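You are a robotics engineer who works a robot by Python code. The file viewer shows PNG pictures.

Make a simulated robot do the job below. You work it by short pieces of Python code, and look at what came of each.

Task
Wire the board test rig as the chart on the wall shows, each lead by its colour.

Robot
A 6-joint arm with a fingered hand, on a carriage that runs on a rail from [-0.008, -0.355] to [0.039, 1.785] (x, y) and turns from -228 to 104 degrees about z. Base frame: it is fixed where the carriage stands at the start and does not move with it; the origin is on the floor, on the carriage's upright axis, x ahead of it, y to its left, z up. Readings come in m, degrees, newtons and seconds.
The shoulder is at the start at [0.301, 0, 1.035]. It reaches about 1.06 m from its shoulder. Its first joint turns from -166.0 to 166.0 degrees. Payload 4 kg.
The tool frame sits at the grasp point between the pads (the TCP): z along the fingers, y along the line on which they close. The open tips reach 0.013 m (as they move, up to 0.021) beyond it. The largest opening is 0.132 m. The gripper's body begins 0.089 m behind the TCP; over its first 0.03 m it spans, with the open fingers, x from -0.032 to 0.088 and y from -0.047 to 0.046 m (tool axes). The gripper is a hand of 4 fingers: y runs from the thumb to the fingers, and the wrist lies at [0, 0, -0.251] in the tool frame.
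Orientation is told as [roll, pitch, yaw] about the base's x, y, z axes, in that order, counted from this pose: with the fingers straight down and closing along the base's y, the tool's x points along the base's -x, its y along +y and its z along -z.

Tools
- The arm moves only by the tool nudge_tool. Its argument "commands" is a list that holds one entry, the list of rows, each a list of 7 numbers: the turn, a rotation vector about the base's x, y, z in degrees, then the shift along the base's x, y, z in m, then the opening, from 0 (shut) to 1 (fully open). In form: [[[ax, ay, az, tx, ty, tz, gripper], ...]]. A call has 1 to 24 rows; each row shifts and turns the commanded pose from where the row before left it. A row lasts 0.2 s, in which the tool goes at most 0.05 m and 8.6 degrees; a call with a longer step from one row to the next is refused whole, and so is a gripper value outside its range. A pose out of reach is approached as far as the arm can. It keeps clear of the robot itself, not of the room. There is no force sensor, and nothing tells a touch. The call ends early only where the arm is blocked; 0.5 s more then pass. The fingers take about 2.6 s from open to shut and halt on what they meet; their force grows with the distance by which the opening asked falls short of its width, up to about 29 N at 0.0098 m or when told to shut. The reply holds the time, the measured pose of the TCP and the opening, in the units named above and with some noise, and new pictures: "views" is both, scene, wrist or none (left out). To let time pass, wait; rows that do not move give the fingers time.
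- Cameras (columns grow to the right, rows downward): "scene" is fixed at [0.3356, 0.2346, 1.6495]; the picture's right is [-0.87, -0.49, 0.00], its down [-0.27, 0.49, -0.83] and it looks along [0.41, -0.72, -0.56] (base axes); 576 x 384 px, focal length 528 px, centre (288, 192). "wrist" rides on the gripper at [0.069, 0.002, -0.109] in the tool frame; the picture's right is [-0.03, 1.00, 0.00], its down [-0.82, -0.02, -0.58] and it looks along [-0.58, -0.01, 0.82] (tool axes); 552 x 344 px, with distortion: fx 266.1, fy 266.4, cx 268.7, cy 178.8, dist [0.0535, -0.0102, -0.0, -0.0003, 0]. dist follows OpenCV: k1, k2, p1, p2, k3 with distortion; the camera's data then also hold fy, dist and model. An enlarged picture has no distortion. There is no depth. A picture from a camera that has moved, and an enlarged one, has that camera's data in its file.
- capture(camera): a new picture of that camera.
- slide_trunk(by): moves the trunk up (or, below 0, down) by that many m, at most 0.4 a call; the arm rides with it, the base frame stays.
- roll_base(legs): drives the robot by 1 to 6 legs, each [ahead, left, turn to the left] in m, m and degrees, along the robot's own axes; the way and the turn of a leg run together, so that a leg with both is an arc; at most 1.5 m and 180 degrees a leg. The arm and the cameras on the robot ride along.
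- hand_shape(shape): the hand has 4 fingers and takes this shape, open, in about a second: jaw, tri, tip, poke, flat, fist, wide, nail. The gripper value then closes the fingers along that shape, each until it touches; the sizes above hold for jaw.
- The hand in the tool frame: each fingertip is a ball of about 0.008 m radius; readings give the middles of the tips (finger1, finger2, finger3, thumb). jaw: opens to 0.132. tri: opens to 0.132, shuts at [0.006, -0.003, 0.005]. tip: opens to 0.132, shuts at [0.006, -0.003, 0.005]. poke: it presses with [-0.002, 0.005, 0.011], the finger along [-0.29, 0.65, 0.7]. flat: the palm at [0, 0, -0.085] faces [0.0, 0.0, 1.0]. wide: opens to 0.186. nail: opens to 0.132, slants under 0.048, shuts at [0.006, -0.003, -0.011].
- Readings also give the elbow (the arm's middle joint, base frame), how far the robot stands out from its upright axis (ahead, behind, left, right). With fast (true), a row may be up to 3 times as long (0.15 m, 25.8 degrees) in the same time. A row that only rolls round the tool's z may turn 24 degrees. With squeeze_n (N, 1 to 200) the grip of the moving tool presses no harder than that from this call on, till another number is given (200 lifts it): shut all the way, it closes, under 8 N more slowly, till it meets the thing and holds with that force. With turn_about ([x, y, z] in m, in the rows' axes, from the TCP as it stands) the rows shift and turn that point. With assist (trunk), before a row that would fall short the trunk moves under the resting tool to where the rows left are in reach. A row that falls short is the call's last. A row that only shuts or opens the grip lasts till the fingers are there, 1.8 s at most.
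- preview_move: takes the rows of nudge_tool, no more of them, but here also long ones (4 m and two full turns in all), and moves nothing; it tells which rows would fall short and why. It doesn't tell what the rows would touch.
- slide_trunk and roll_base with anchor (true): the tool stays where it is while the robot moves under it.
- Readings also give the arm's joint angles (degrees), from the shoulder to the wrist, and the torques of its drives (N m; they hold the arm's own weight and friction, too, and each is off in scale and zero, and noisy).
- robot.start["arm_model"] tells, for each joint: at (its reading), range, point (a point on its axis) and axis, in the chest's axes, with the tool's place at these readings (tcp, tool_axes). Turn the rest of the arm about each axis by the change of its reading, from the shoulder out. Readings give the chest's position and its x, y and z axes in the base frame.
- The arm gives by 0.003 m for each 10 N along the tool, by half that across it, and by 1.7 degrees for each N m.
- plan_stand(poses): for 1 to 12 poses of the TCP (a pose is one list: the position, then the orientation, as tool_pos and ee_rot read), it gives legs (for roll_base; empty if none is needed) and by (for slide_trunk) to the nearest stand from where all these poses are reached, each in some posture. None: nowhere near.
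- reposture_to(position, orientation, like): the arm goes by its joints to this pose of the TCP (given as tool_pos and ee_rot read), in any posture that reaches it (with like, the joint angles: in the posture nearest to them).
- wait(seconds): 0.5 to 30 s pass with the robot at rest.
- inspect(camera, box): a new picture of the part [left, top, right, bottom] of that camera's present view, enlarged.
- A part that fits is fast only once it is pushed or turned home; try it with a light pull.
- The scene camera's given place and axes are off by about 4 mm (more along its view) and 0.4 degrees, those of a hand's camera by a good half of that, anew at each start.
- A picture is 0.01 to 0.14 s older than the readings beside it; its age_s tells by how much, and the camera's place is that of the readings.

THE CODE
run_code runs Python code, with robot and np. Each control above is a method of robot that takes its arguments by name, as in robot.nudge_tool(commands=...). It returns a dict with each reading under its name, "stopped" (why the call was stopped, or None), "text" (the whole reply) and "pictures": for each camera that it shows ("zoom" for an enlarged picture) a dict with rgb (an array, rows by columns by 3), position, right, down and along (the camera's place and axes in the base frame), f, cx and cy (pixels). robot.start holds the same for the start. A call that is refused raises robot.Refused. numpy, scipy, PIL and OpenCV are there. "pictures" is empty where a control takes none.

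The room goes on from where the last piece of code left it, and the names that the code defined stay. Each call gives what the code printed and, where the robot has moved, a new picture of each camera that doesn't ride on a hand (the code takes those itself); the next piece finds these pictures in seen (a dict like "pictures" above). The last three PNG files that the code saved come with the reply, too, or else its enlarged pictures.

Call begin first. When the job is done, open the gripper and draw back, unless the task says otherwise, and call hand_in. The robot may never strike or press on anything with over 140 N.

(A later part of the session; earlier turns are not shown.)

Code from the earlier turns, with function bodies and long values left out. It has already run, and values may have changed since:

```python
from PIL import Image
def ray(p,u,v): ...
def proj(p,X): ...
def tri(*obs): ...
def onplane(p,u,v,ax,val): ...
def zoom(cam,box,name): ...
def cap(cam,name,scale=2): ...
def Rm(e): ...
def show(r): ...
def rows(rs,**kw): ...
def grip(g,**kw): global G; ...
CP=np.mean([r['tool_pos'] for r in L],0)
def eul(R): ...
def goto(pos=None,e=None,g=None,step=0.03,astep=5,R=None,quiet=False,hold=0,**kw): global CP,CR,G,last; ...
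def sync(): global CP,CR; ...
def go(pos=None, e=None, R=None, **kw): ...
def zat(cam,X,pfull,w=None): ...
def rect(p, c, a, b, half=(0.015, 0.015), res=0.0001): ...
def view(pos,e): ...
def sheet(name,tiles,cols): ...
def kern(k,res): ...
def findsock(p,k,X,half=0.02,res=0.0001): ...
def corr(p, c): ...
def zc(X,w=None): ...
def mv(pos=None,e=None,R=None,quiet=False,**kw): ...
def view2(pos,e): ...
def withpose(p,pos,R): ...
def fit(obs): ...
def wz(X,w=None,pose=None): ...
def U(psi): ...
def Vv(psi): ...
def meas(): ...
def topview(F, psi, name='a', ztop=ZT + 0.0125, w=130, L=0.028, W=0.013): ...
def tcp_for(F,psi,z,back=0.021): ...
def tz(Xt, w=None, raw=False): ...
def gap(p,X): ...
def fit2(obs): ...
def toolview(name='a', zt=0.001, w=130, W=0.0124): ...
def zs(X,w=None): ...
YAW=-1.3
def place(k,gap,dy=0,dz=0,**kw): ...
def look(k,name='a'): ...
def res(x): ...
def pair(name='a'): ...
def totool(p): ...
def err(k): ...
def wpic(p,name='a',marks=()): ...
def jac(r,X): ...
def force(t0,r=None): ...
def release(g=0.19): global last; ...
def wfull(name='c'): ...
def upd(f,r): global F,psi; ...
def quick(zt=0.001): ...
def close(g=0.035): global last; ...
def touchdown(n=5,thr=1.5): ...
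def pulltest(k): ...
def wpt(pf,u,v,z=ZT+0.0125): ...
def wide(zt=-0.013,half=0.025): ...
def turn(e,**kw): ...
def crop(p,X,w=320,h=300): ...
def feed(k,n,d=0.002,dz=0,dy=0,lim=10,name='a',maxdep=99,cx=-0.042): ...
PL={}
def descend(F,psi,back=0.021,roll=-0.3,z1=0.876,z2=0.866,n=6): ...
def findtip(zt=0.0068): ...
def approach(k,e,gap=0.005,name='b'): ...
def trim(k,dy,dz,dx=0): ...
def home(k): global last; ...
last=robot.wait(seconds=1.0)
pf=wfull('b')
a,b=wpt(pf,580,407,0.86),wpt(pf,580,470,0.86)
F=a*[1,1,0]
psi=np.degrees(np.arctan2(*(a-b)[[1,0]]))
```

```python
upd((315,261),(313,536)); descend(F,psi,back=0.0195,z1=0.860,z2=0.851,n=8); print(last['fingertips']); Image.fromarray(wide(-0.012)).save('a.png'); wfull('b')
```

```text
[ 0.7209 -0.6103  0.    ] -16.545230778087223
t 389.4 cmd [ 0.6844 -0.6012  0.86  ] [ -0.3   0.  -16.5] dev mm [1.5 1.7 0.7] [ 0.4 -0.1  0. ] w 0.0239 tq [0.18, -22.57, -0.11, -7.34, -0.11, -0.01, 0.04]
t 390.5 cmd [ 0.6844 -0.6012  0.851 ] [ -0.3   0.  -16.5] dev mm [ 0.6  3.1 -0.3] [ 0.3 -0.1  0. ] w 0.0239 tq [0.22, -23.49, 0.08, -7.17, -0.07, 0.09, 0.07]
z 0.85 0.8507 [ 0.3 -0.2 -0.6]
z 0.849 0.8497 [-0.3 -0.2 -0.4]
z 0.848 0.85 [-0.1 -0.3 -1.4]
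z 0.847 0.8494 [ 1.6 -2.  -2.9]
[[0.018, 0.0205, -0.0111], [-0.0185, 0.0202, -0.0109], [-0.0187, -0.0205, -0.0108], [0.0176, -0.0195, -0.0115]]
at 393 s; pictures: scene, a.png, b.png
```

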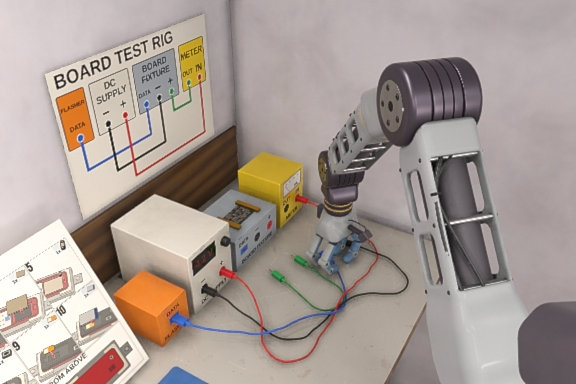

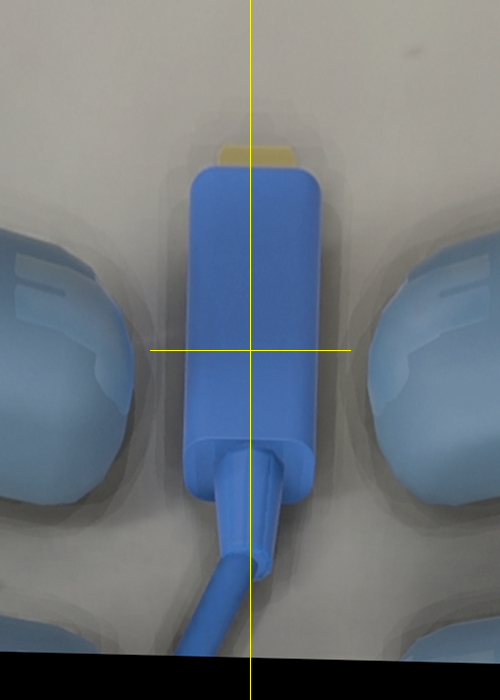

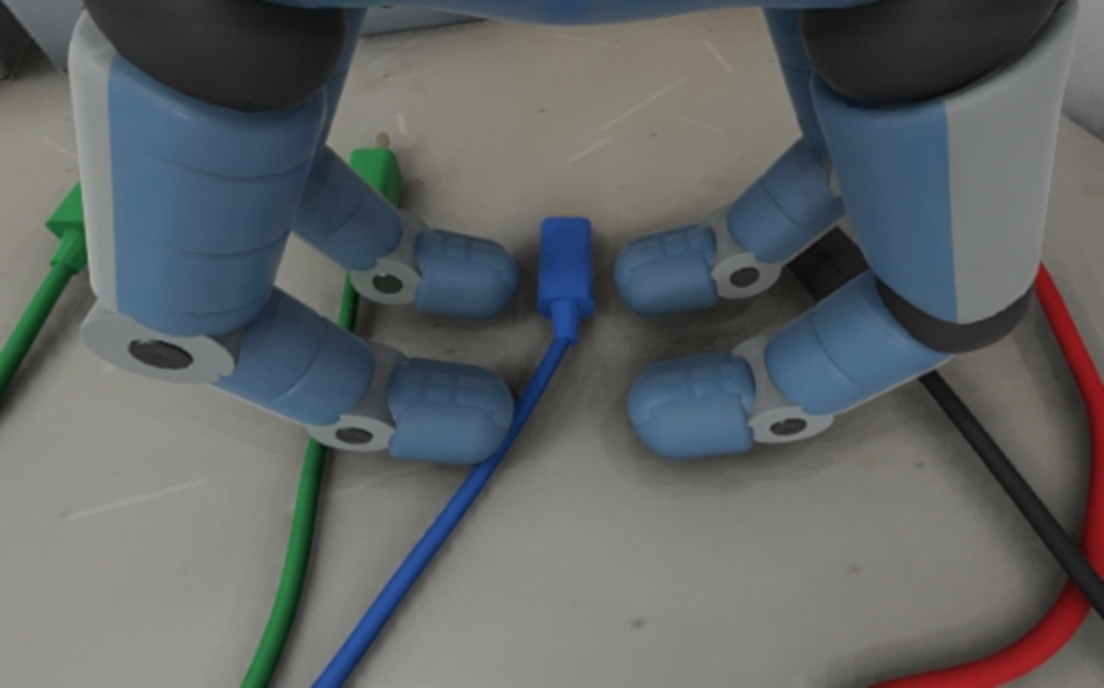

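```python
touchdown(2,thr=4.0); print(last['fingertips']); T=[wide(-0.012)]
r=grip(0.035,squeeze_n=6); last=robot.wait(seconds=1.5); print(last['grip_width'],last['fingertips'],last['tool_pos']); T.append(wide(-0.012))
r=mv(CP+[0,0,0.008],step=0.004); print(r['fingertips']); T.append(wide(-0.012))
for i in range(3):
    last=robot.wait(seconds=4); print(last['fingertips']); T.append(wide(-0.012))
sheet('a',T[:3],3); sheet('b',T[3:],3)
```

```text
z 0.846 0.8492 [ 0.9 -0.3 -1.6]
z 0.845 0.8487 [ 1.5 -0.3 -2.3]
[[0.0183, 0.0191, -0.0115], [-0.0185, 0.0202, -0.0109], [-0.0187, -0.0205, -0.0108], [0.0176, -0.0195, -0.0115]]
0.0056 [[0.0175, 0.0088, -0.0107], [-0.0172, 0.0117, -0.0095], [-0.0183, -0.0119, -0.0102], [0.0178, -0.0102, -0.0112]] [0.6867, -0.5974, 0.8478]
t 398.9 cmd [ 0.6844 -0.6012  0.853 ] [ -0.3   0.  -16.5] dev mm [1.6 3.1 1.6] [ 0.4 -0.2  0. ] w 0.0056 tq [0.56, -23.21, -0.08, -7.77, -0.07, 0.06, 0.06]
[[0.0182, 0.0112, -0.011], [-0.0172, 0.0117, -0.0095], [-0.0183, -0.0119, -0.0102], [0.0178, -0.0102, -0.0112]]
[[0.0182, 0.0112, -0.011], [-0.0177, 0.0112, -0.0114], [-0.0173, -0.0112, -0.0114], [0.0178, -0.0102, -0.0112]]
[[0.0182, 0.0112, -0.011], [-0.0177, 0.0112, -0.0114], [-0.0173, -0.0112, -0.0114], [0.0178, -0.0102, -0.0112]]
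[[0.0182, 0.0112, -0.011], [-0.0177, 0.0112, -0.0114], [-0.0173, -0.0112, -0.0114], [0.0178, -0.0102, -0.0112]]
at 412 s; pictures: scene, a.png, b.png
```

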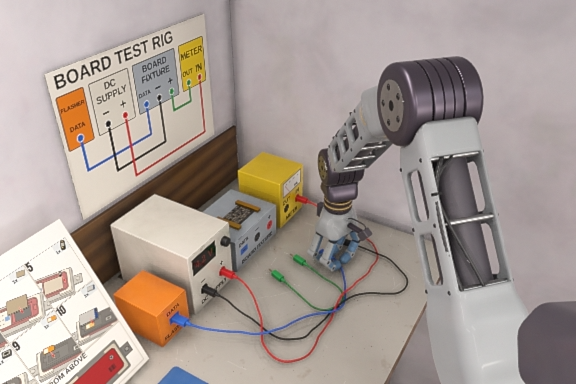

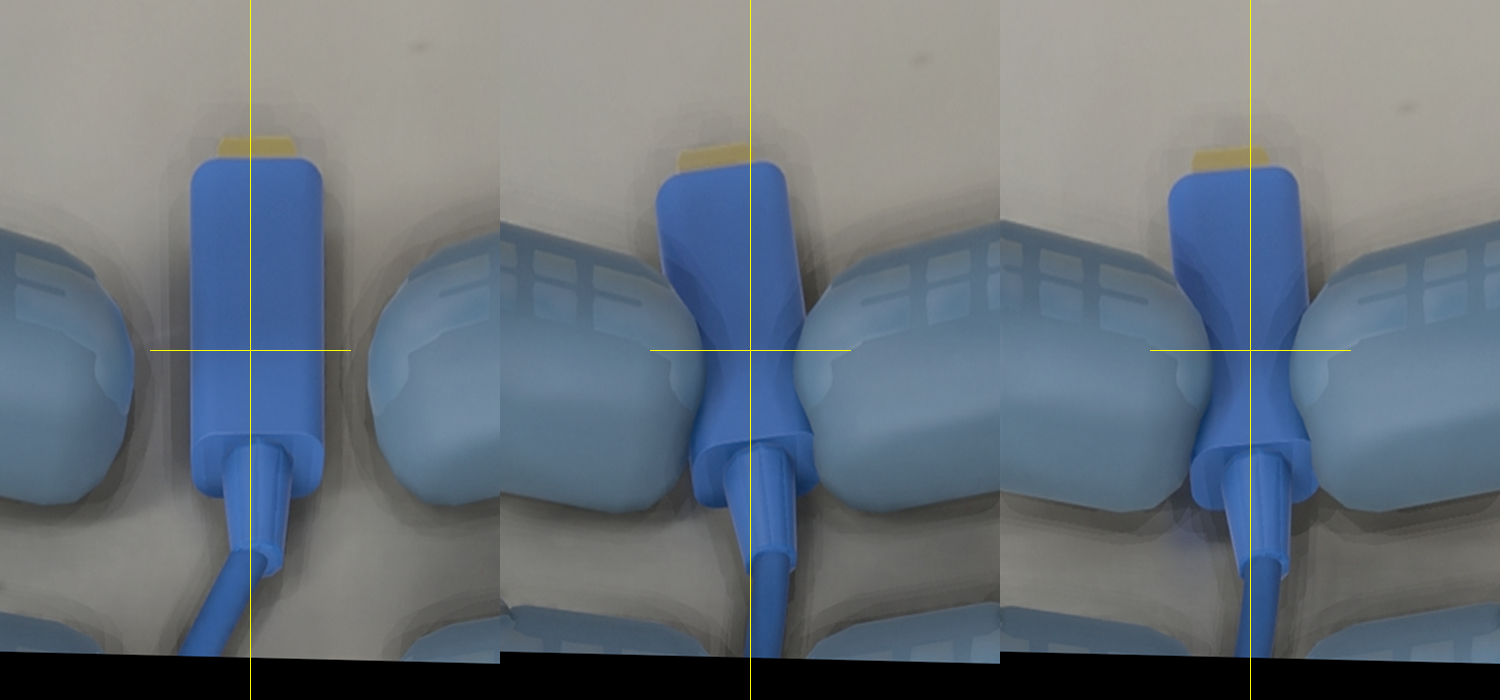

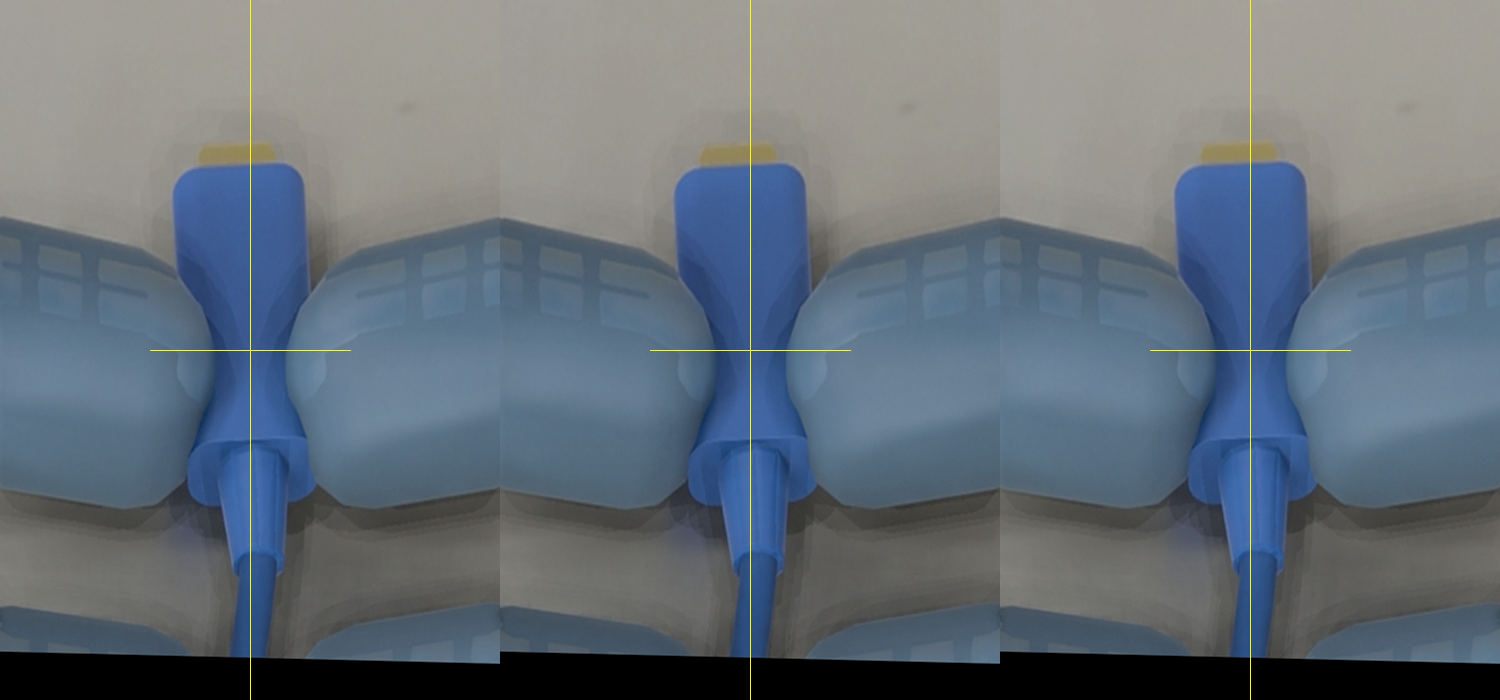

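```python
tip_t=np.array([-0.043,0.0012,-0.0075])
mv(CP+[0,0,0.035],step=0.008); mv([0.72,-0.50,0.892],[0,0,YAW-2.5],step=0.008); T=[wide(-0.012)]
mv([0.76,-0.492,0.889],step=0.006); T.append(wide(-0.012)); place('data',0.02,step=0.006); T.append(wide(-0.012)); sheet('a',T,3); wfull('b')
```

```text
t 413.2 cmd [ 0.6844 -0.6012  0.888 ] [ -0.3   0.  -16.5] dev mm [0.2 3.8 1.3] [ 0.4 -0.2  0. ] w 0.0056 tq [0.16, -22.76, 0.0, -8.37, -0.17, 0.15, 0.11]
t 416.5 cmd [ 0.72  -0.5    0.892] [ 0.   0.  -3.8] dev mm [0.3 1.8 1.1] [ 0.2 -0.2  0. ] w 0.0056 tq [-0.05, -21.07, 0.07, -7.28, 0.02, 0.08, 0.11]
t 418.4 cmd [ 0.76  -0.492  0.889] [ 0.   0.  -3.8] dev mm [1.  2.2 1.5] [ 0.2 -0.2  0. ] w 0.0056 tq [1.02, -22.41, -0.04, -7.85, 0.0, -0.03, 0.01]
t 420.0 cmd [ 0.7908 -0.49    0.8869] [ 0.   0.  -3.8] dev mm [0.1 2.  2.4] [ 0.2 -0.1  0. ] w 0.0056 tq [0.63, -23.75, -0.01, -8.08, -0.04, -0.02, 0.08]
at 420 s; pictures: scene, a.png, b.png
```

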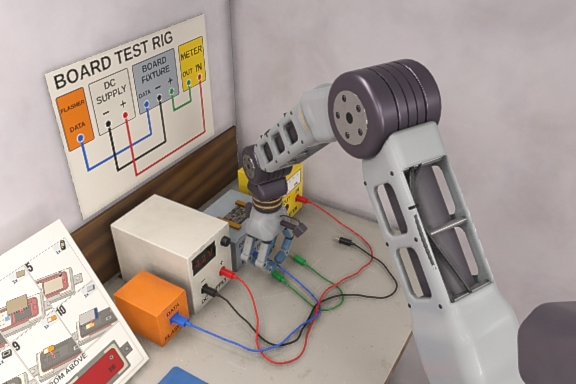

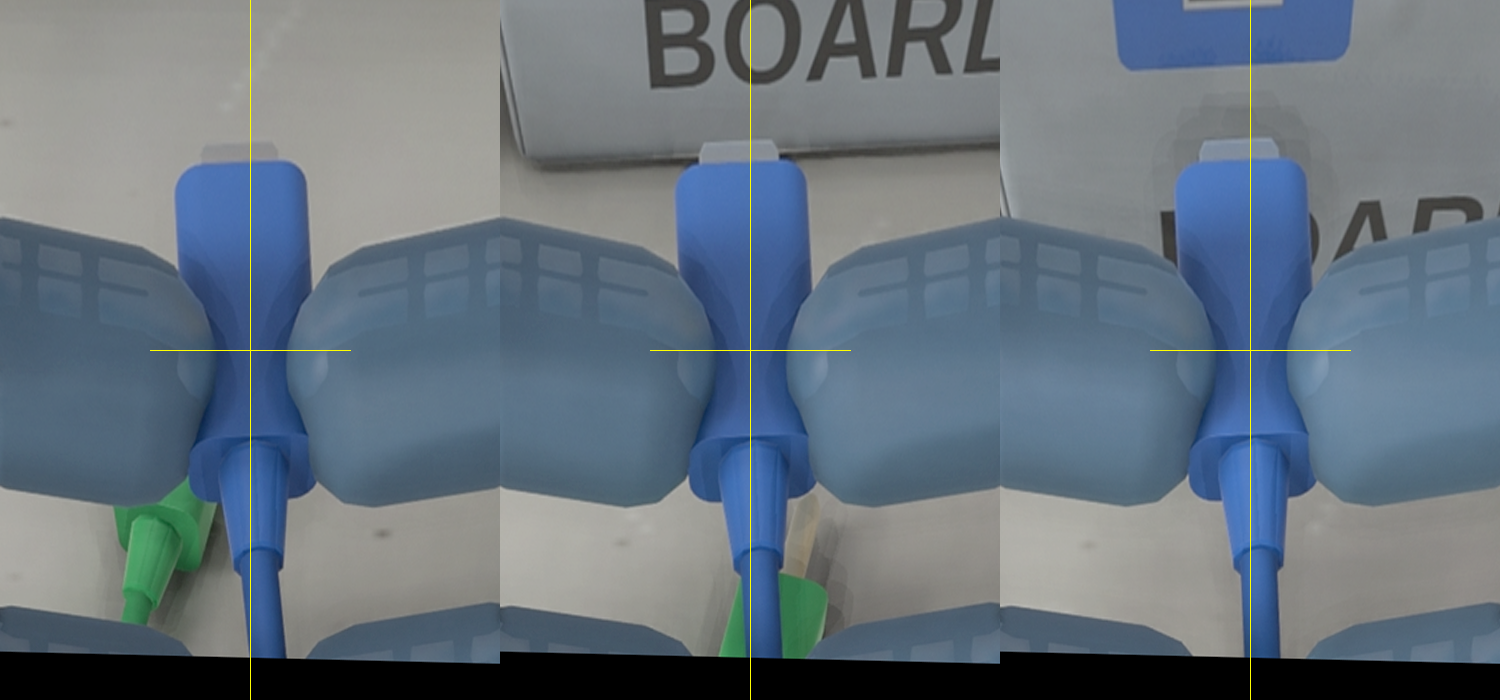

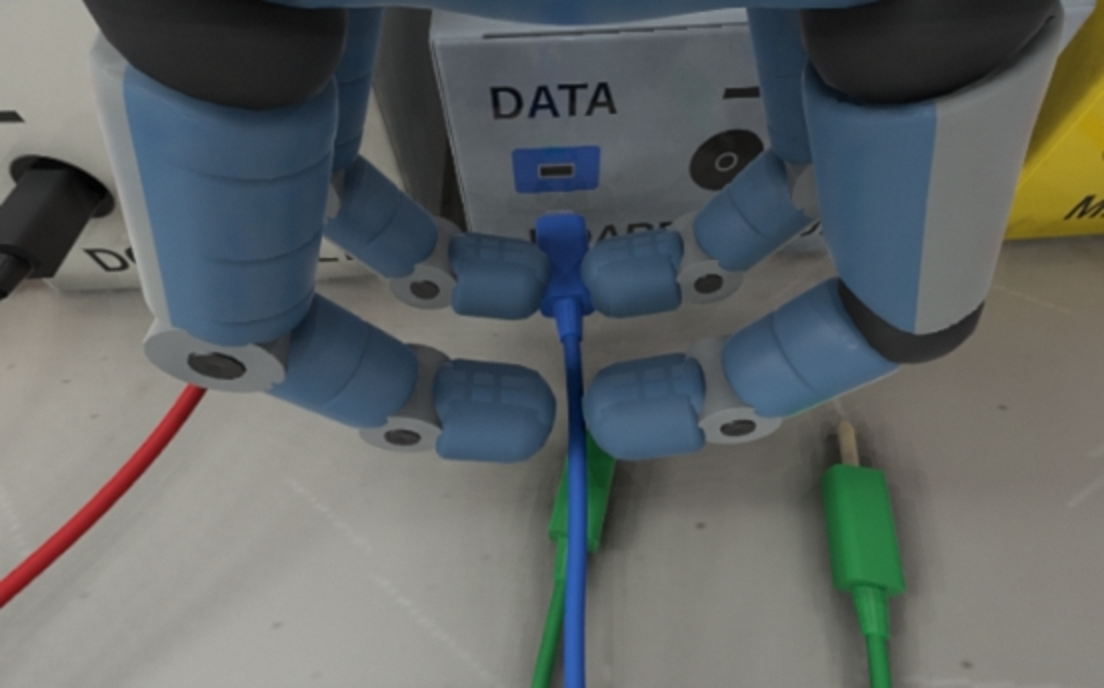

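```python
tip_t=np.array([-0.0432,0.0011,-0.0077]); turn([0,0,YAW-2.0],quiet=True)
place('data',0.012,step=0.005,dy=-0.002,dz=-0.0015); er,p=err('data'); print(er)
mv(CP+(er[0]/1000-0.0055)*U(YAW)+er[1]/1000*Vv(YAW)+[0,0,er[2]/1000*0.7],step=0.004); er,p=err('data'); print(er); pos,R=meas(); wpic(p,'a',marks=[pos+R@tip_t])
p=zs(pos+R@[-0.03,0.02,-0.05],130); Image.fromarray(p['rgb']).resize((1152,768),Image.BICUBIC).save('c.png')
```

```text
t 421.2 cmd [ 0.7985 -0.4924  0.8852] [ 0.   0.  -3.3] dev mm [-1.2  1.5  1.4] [ 0.2 -0.1 -0.1] w 0.0056 tq [0.67, -23.93, -0.04, -8.39, -0.1, 0.16, 0.05]
[13.2866  0.3322  0.1588]
t 422.0 cmd [ 0.8063 -0.4923  0.8853] [ 0.   0.  -3.3] dev mm [-0.   1.8  1.2] [ 0.1 -0.2 -0.1] w 0.0056 tq [0.44, -24.0, 0.06, -8.31, -0.02, 0.06, 0.09]
[ 4.3157 -0.4858 -0.4146]
at 422 s; pictures: scene, a.png, c.png
```

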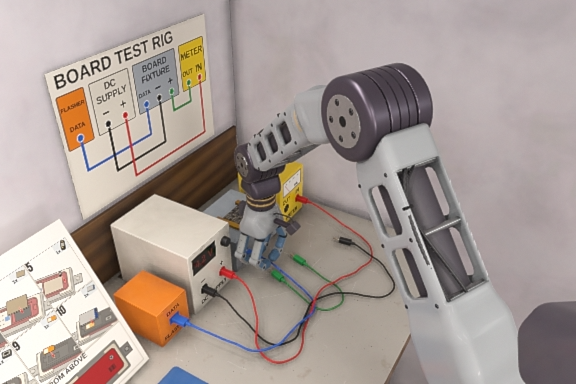

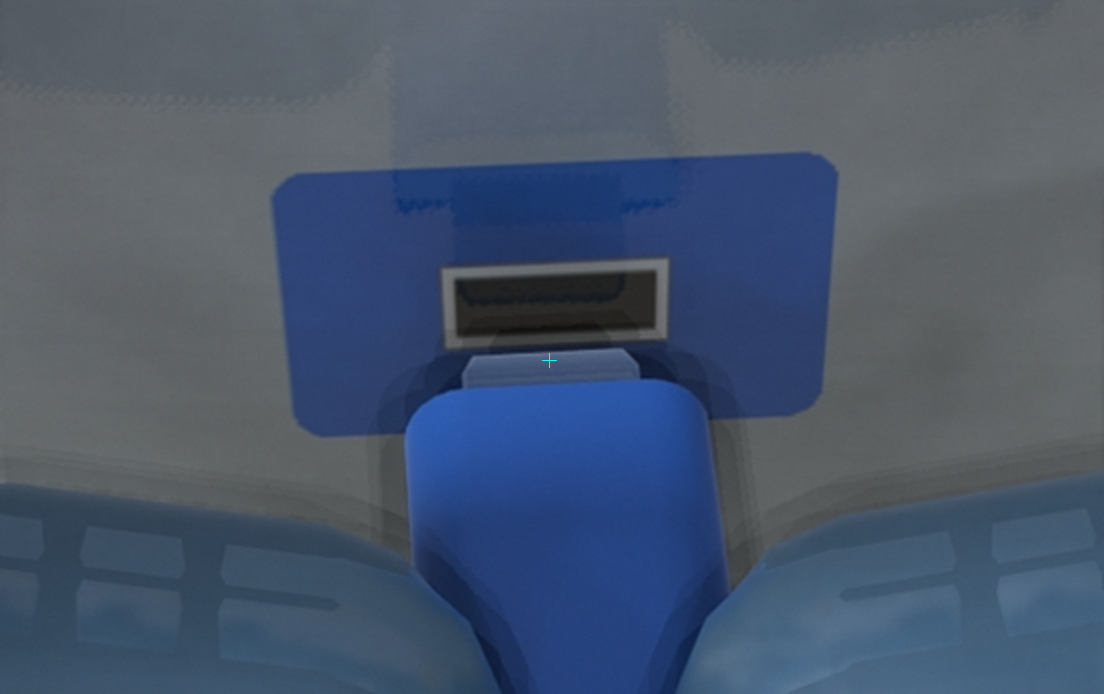

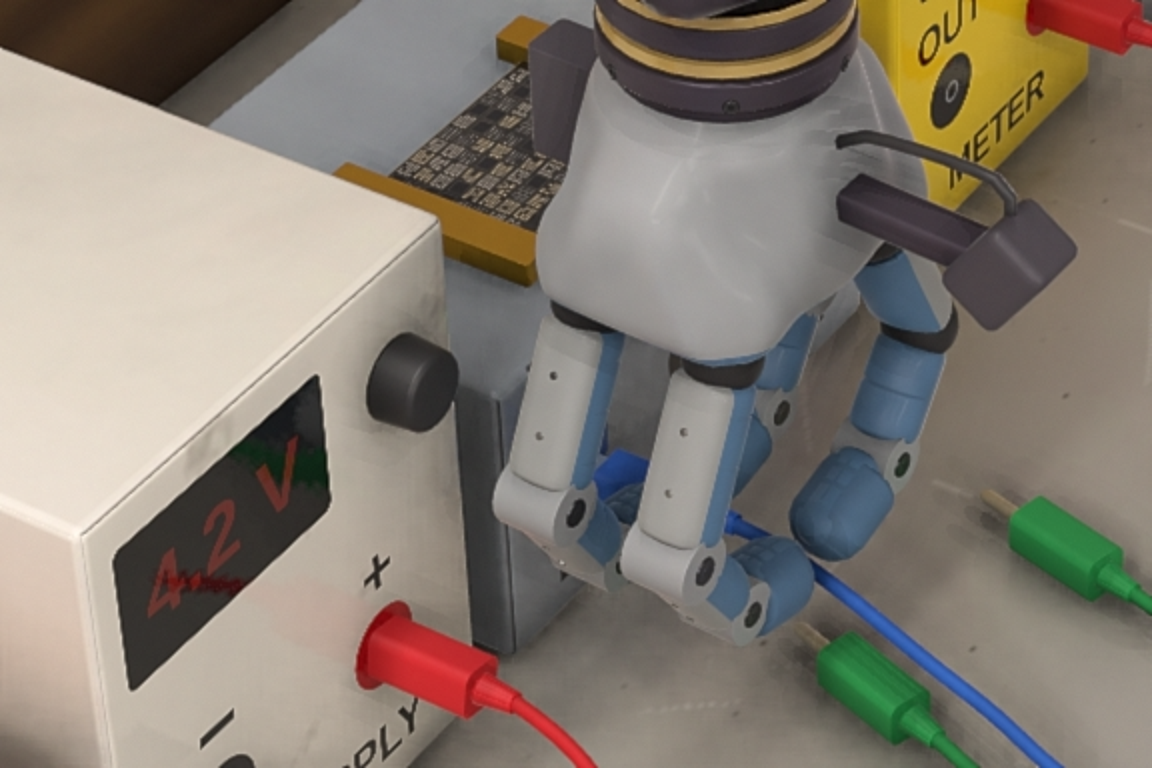

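```python
trim('data',-0.4,1.5)
```

```text
t 422.8 cmd [ 0.8063 -0.4927  0.8868] [ 0.   0.  -3.3] dev mm [-0.2  3.3  1.4] [ 0.1 -0.2 -0.1] w 0.0056 tq [0.69, -24.18, 0.1, -8.24, -0.09, 0.08, 0.05]
[ 4.5088 -0.1813 -1.8146]
at 423 s; pictures: scene, a.png
```

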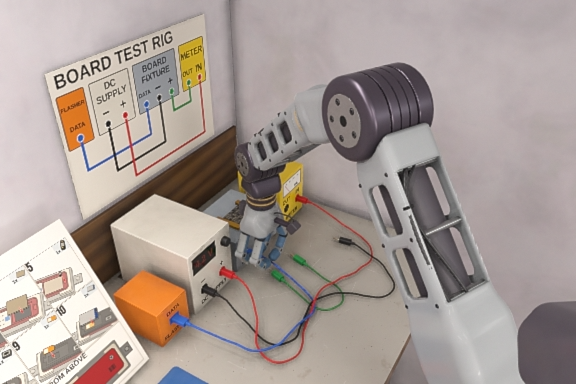

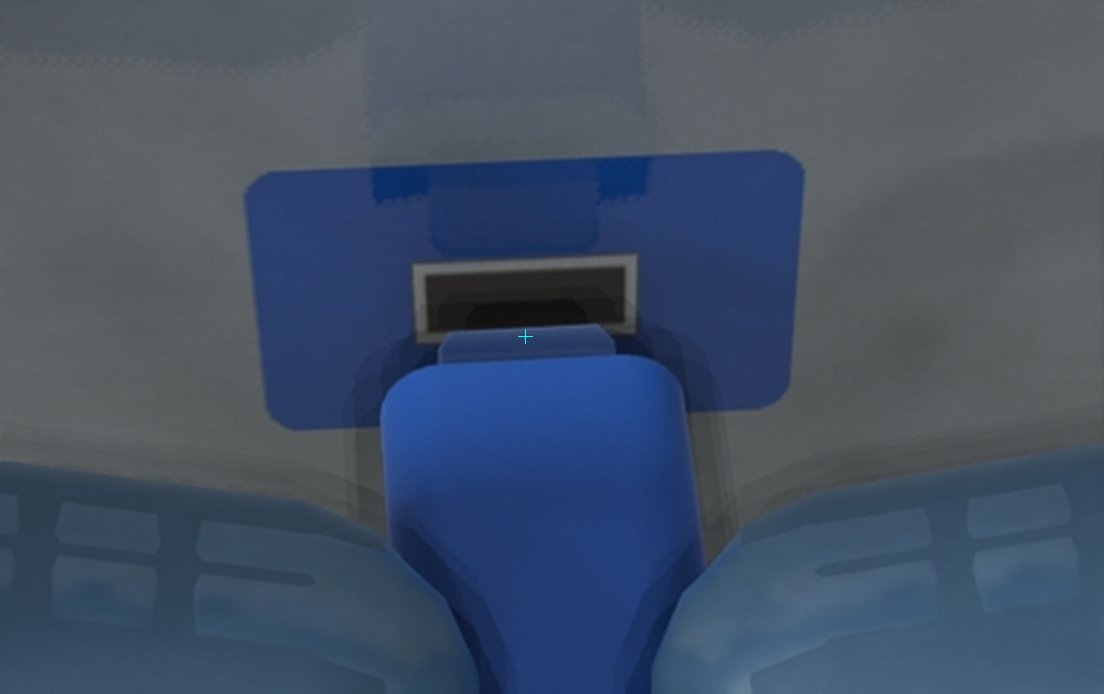

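```python
TQ0=np.array(last['joint torques']); feed('data',1,d=0.0015,dz=-0.0005,dy=-0.0002,lim=3,name='x'); feed('data',4,d=0.0012,lim=3.5)
```

```text
depth cmd -2.7 read -4.5 dev [-1.7  2.   1.8] [ 0.1 -0.1 -0.1] F [ 0.5  0.2 -0.2]
depth cmd -1.5 read -3.2 dev [-1.6  1.6  2.6] [ 0.1 -0.2 -0.1] F [ 1.8  0.1 -0.9]
depth cmd -0.3 read -0.4 dev [-0.   1.9  1.8] [ 0.2 -0.2 -0.1] F [ 2.8 -0.5 -0.2]
depth cmd 0.9 read -0.9 dev [-1.7  0.8  2.5] [ 0.2 -0.1 -0.1] F [ 6.4  0.3 -1.1]
limit
at 425 s; pictures: scene, x.png, a.png
```

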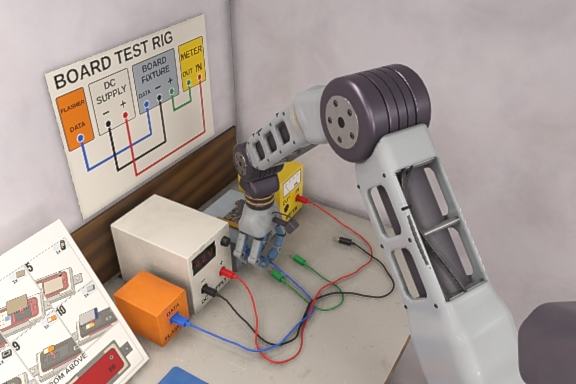

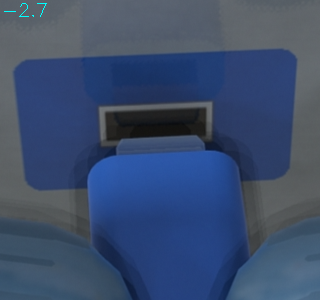

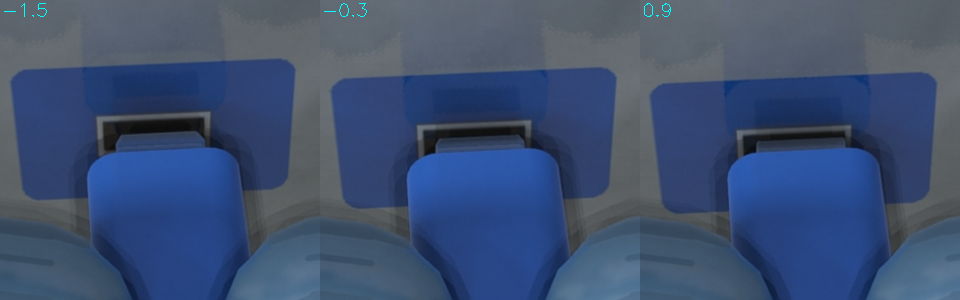

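```python
feed('data',1,d=0.0005,dy=0.0006,lim=10,name='x'); feed('data',3,d=0.0012,lim=11); e,p=err('data'); wpic(p,'b')
```

```text
depth cmd 1.4 read -0.5 dev [-1.9  0.4  2.3] [ 0.1 -0.  -0.2] F [ 7.8  0.5 -1. ]
depth cmd 2.6 read 0.5 dev [-2.   2.2  0.6] [ 0.1 -0.  -0.2] F [ 8.   1.  -0.9]
depth cmd 3.8 read 1.9 dev [-1.8  2.6  1.1] [ 0.2 -0.1 -0.3] F [ 9.6  1.5 -0.9]
depth cmd 5.0 read 2.5 dev [-2.4  1.3  1.7] [ 0.2 -0.1 -0.3] F [11.3 -0.  -1.1]
limit
at 427 s; pictures: scene, x.png, a.png, b.png
```

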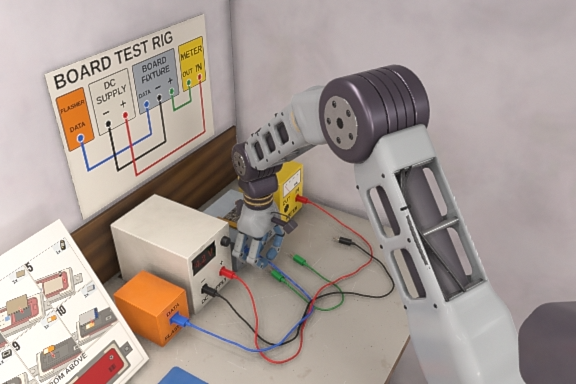

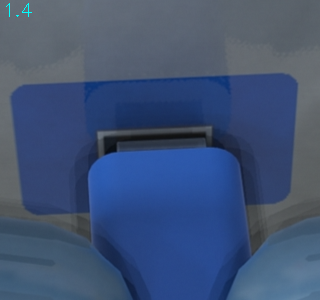

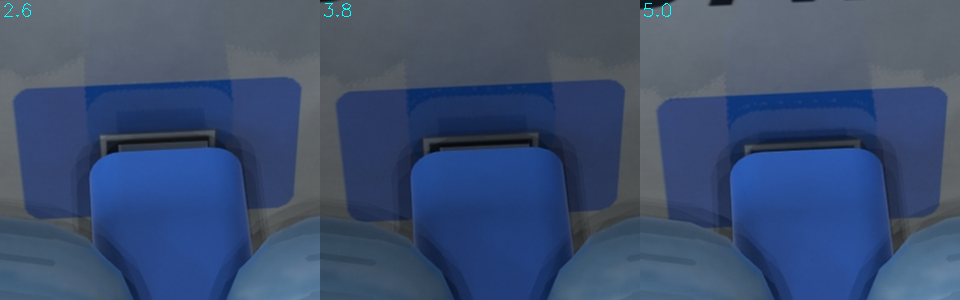

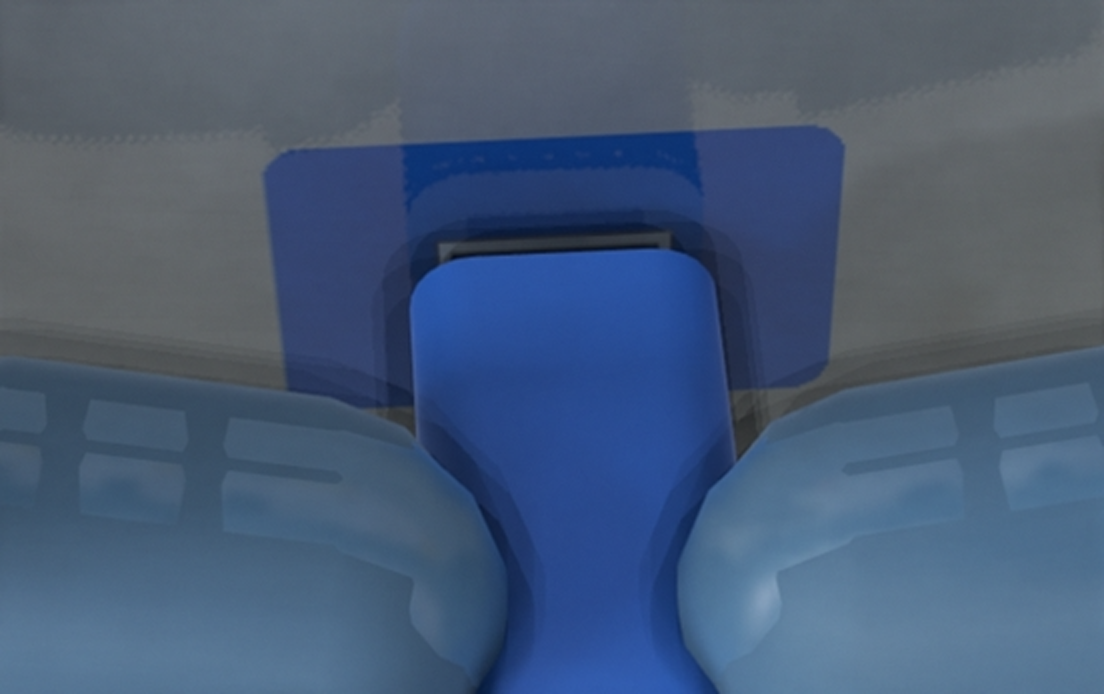

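```python
feed('data',8,d=0.0012,lim=20,maxdep=9.5); Image.fromarray(wide(-0.012)).save('b.png')
pos,R=meas(); p=zs(pos+R@[-0.03,0.02,-0.05],130); Image.fromarray(p['rgb']).resize((1152,768),Image.BICUBIC).save('c.png')
```

```text
depth cmd 6.2 read 3.3 dev [-2.8  1.9 -0.1] [ 0.1 -0.2 -0.2] F [ 8.8  0.1 -1.3]
depth cmd 7.4 read 3.6 dev [-3.7  1.8  0. ] [ 0.2 -0.2 -0.1] F [ 8.8 -0.6 -1.3]
depth cmd 8.6 read 5.4 dev [-3.1  1.4  0.9] [ 0.1 -0.1 -0.1] F [11.6 -0.7 -1.8]
depth cmd 9.8 read 5.4 dev [-4.3  1.4  1. ] [ 0.1 -0.1 -0.1] F [11.3 -0.6 -1.7]
depth cmd 11.0 read 5.8 dev [-5.1  1.4  0.8] [ 0.2 -0.1 -0.1] F [16.1 -1.3 -2.9]
depth cmd 12.2 read 4.7 dev [-7.4  1.4  1. ] [ 0.2 -0.2 -0.1] F [16.3 -1.3 -2.8]
depth cmd 13.4 read 5.2 dev [-8.1  1.5  1.1] [ 0.2 -0.1 -0.1] F [21.3 -1.5 -3.8]
limit
at 431 s; pictures: scene, a.png, b.png, c.png
```

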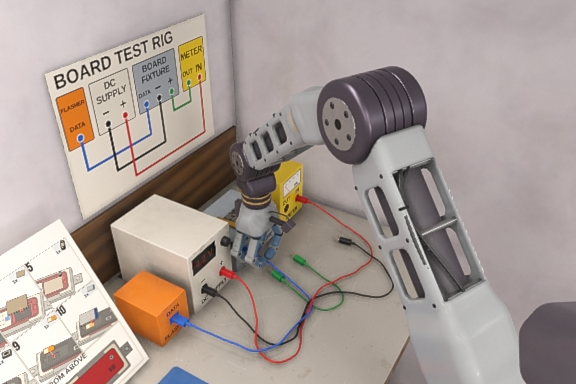

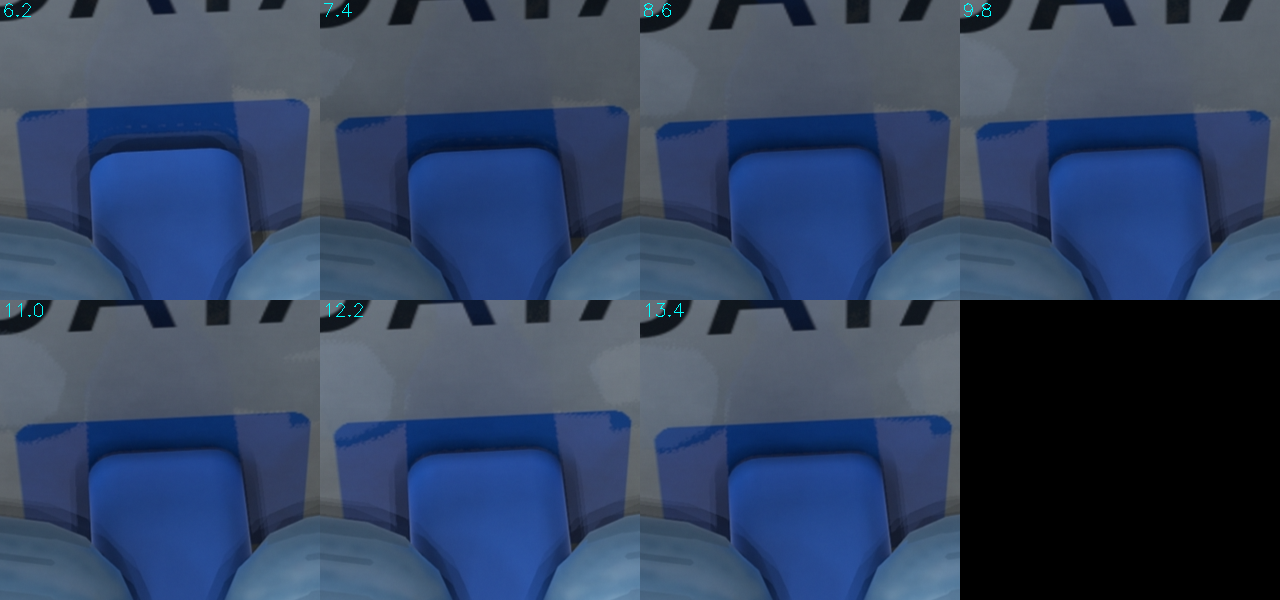

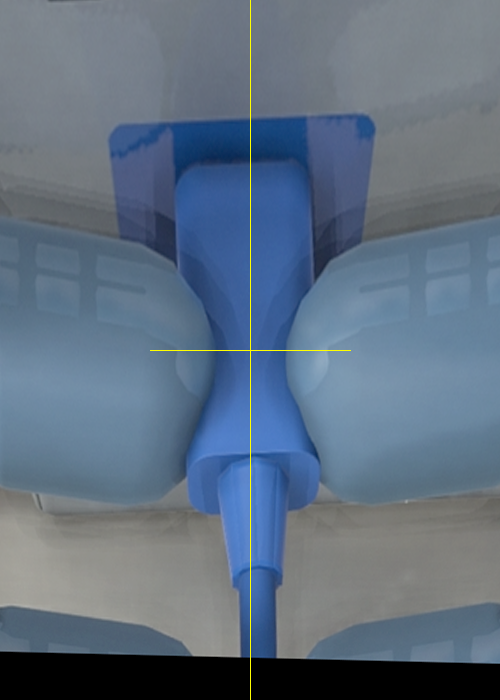

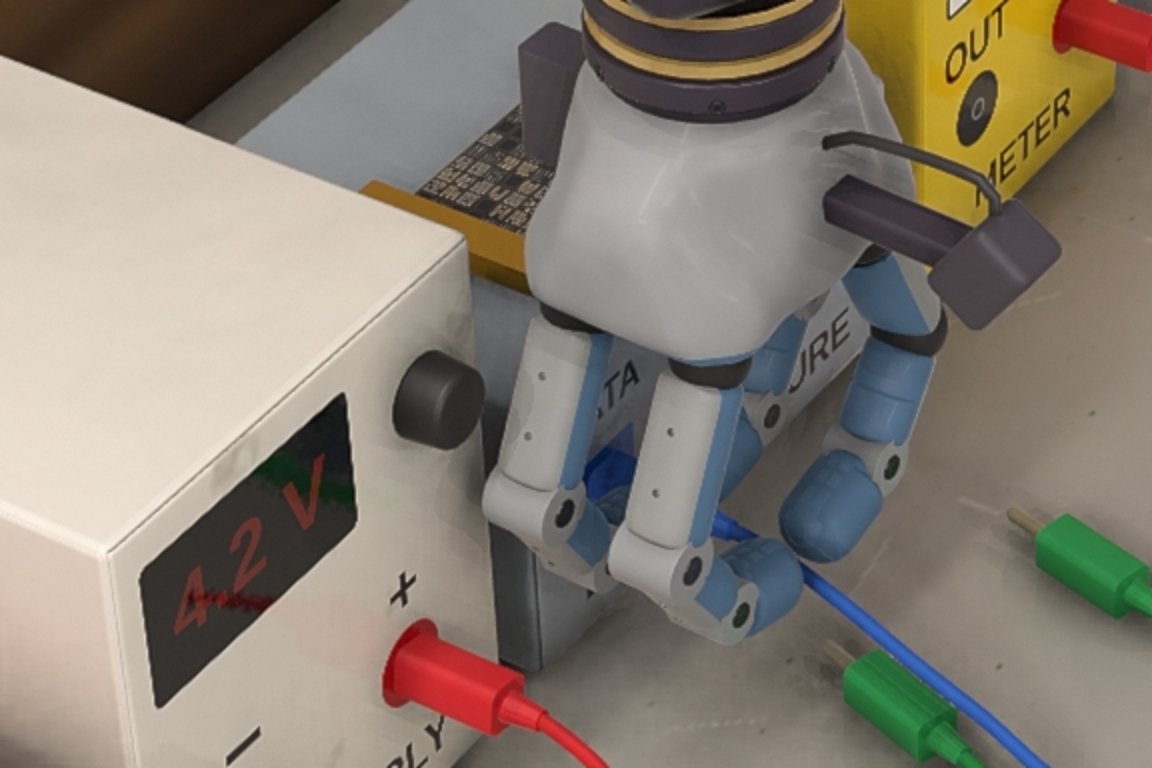

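```python
pulltest('data')
grip(0.185); last=robot.wait(seconds=1.0); print(last['grip_width'])
mv(CP-0.012*U(YAW)+[0,0,0.003],step=0.004); mv(CP+[-0.015,-0.002,0.04],step=0.008)
mv([0.70,-0.56,0.98],[0,0,YAW],step=0.025)
r=robot.hand_shape(shape='jaw'); G=1.0; last=r; rows([[0,0,0,0,0,0,1.0]],squeeze_n=200)
p=zs([0.75,-0.50,0.86],200); Image.fromarray(p['rgb']).resize((1152,768),Image.BICUBIC).save('a.png'); pf=wfull()
```

```text
pull [ 4.1  1.7 -0.9] 5.2
pull [ 1.   1.  -0.2] 5.0
pull [-2.8  1.1  0.5] 4.7
[ 4.1 -0.  -0.3]
0.0244
t 437.7 cmd [ 0.8054 -0.4923  0.8893] [ 0.   0.  -3.3] dev mm [-0.9  1.8  1.4] [ 0.1 -0.2 -0.1] w 0.0244 tq [0.7, -24.06, 0.03, -8.03, -0.08, 0.13, 0.07]
t 439.3 cmd [ 0.7904 -0.4943  0.9293] [ 0.   0.  -3.3] dev mm [0.2 2.3 0.1] [ 0.1 -0.2 -0.1] w 0.0244 tq [0.78, -22.68, 0.0, -7.98, -0.12, 0.07, 0.01]
t 440.9 cmd [ 0.7  -0.56  0.98] [ 0.   0.  -1.3] dev mm [-2.1  4.9  1.5] [ 0.3  0.1 -0.2] w 0.0244 tq [0.47, -20.29, -0.01, -8.44, -0.14, 0.14, 0.11]
at 442 s; pictures: scene, x.png, a.png, c.png
```

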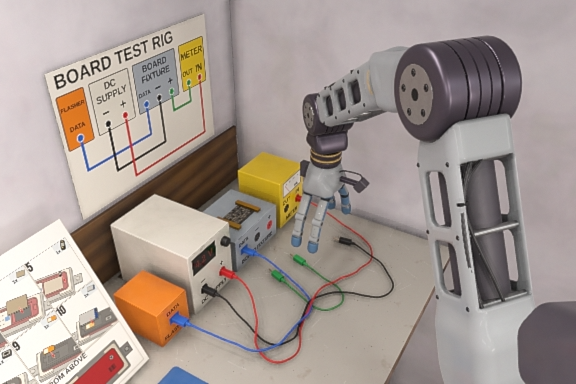

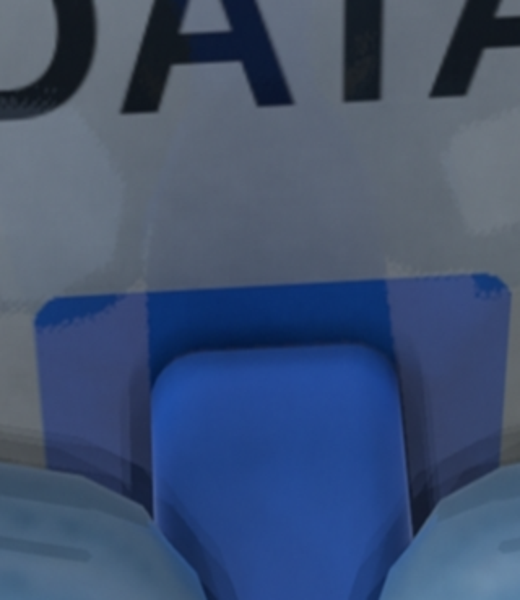

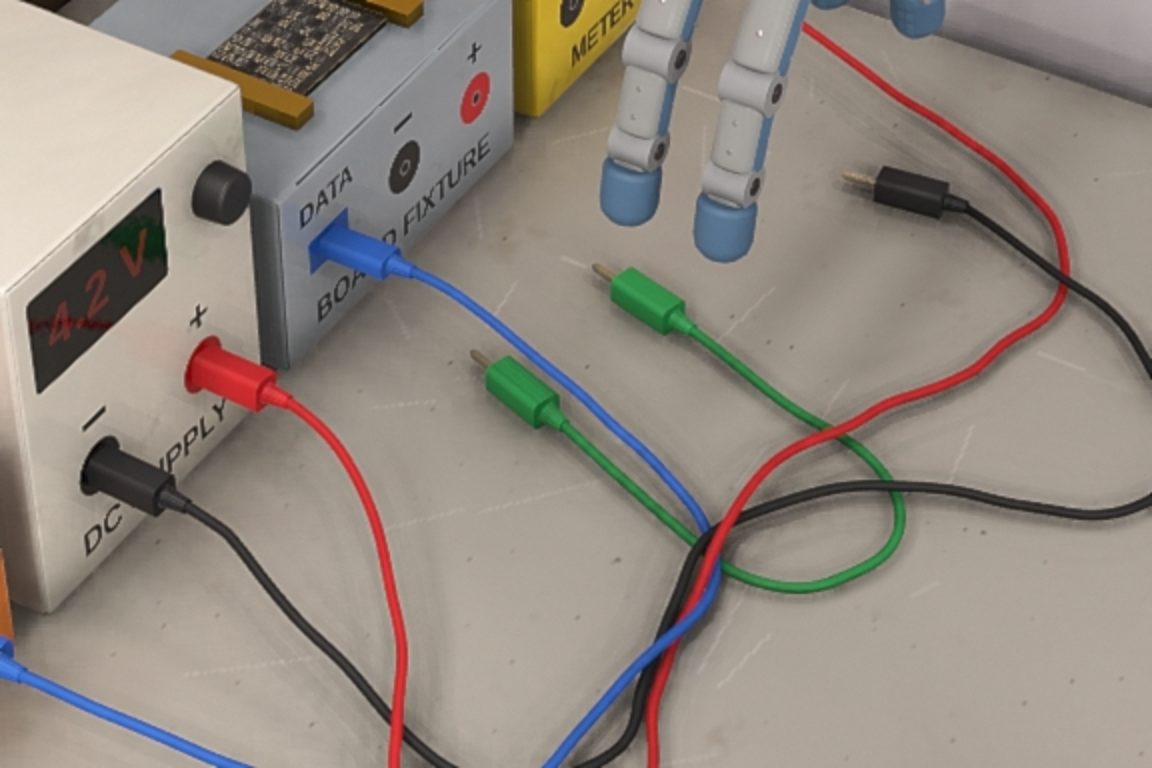

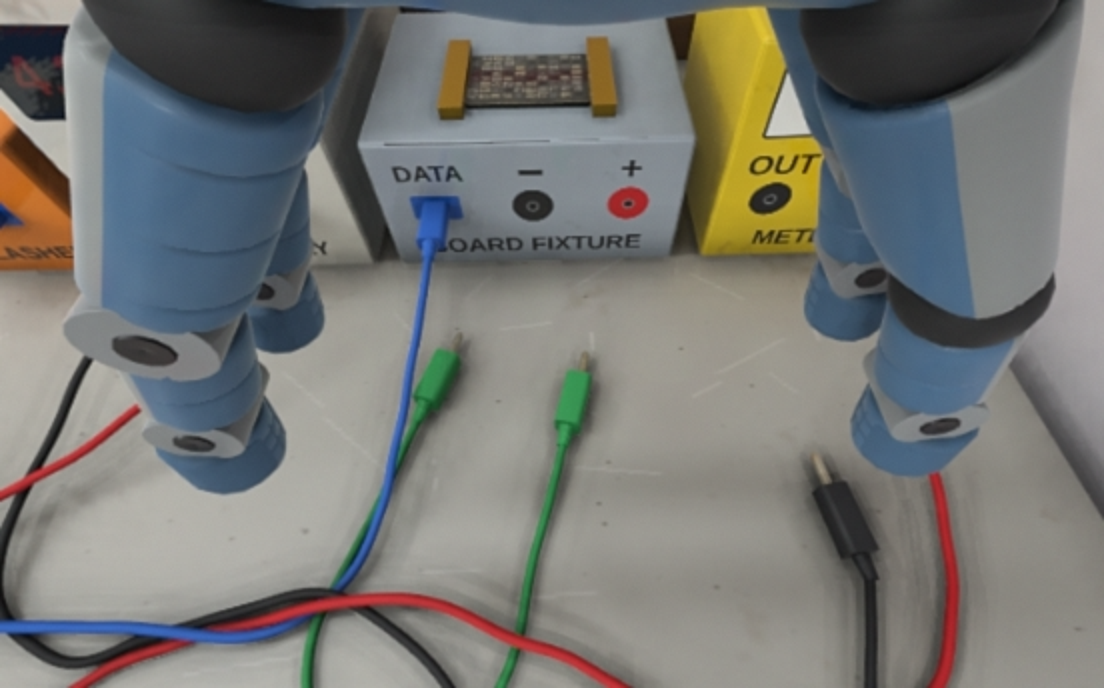

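```python
for n,(f_,r_) in dict(grnL=((447,350),(428,399)),grnR=((579,372),(569,422)),blkR=((832,483),(858,545))).items():
    a,b=wpt(pf,*f_),wpt(pf,*r_); PL[n]=(a*[1,1,0],np.degrees(np.arctan2(*(a-b)[[1,0]]))); print(n,a,PL[n][1].round(1),np.linalg.norm(a-b).round(4))
F,psi=PL['grnR']; grip(0.17); last=robot.wait(seconds=1.0)
mv(tcp_for(F,psi,0.93)-[0,0.002,0],[0,0,psi],step=0.015); mv(tcp_for(F,psi,0.888)-[0,0.002,0],step=0.012); topview(F,psi,W=0.0124)
```

```text
grnL [ 0.7802 -0.4968  0.8625] -13.9 0.0286
grnR [ 0.7634 -0.5637  0.8625] -13.4 0.0276
blkR [ 0.7026 -0.6692  0.8625] 3.5 0.0253
t 447.0 cmd [ 0.7255 -0.5566  0.93  ] [  0.    0.  -13.4] dev mm [-1.4  0.6  2.3] [ 0.2  0.1 -0.1] w 0.0237 tq [0.62, -22.03, 0.08, -8.1, 0.01, -0.03, 0.0]
t 448.2 cmd [ 0.7255 -0.5566  0.888 ] [  0.    0.  -13.4] dev mm [-1.6  1.5  0.7] [ 0.3  0.  -0.1] w 0.0237 tq [0.13, -22.78, -0.1, -7.69, -0.1, -0.03, 0.12]
at 448 s; pictures: scene, a.png
```

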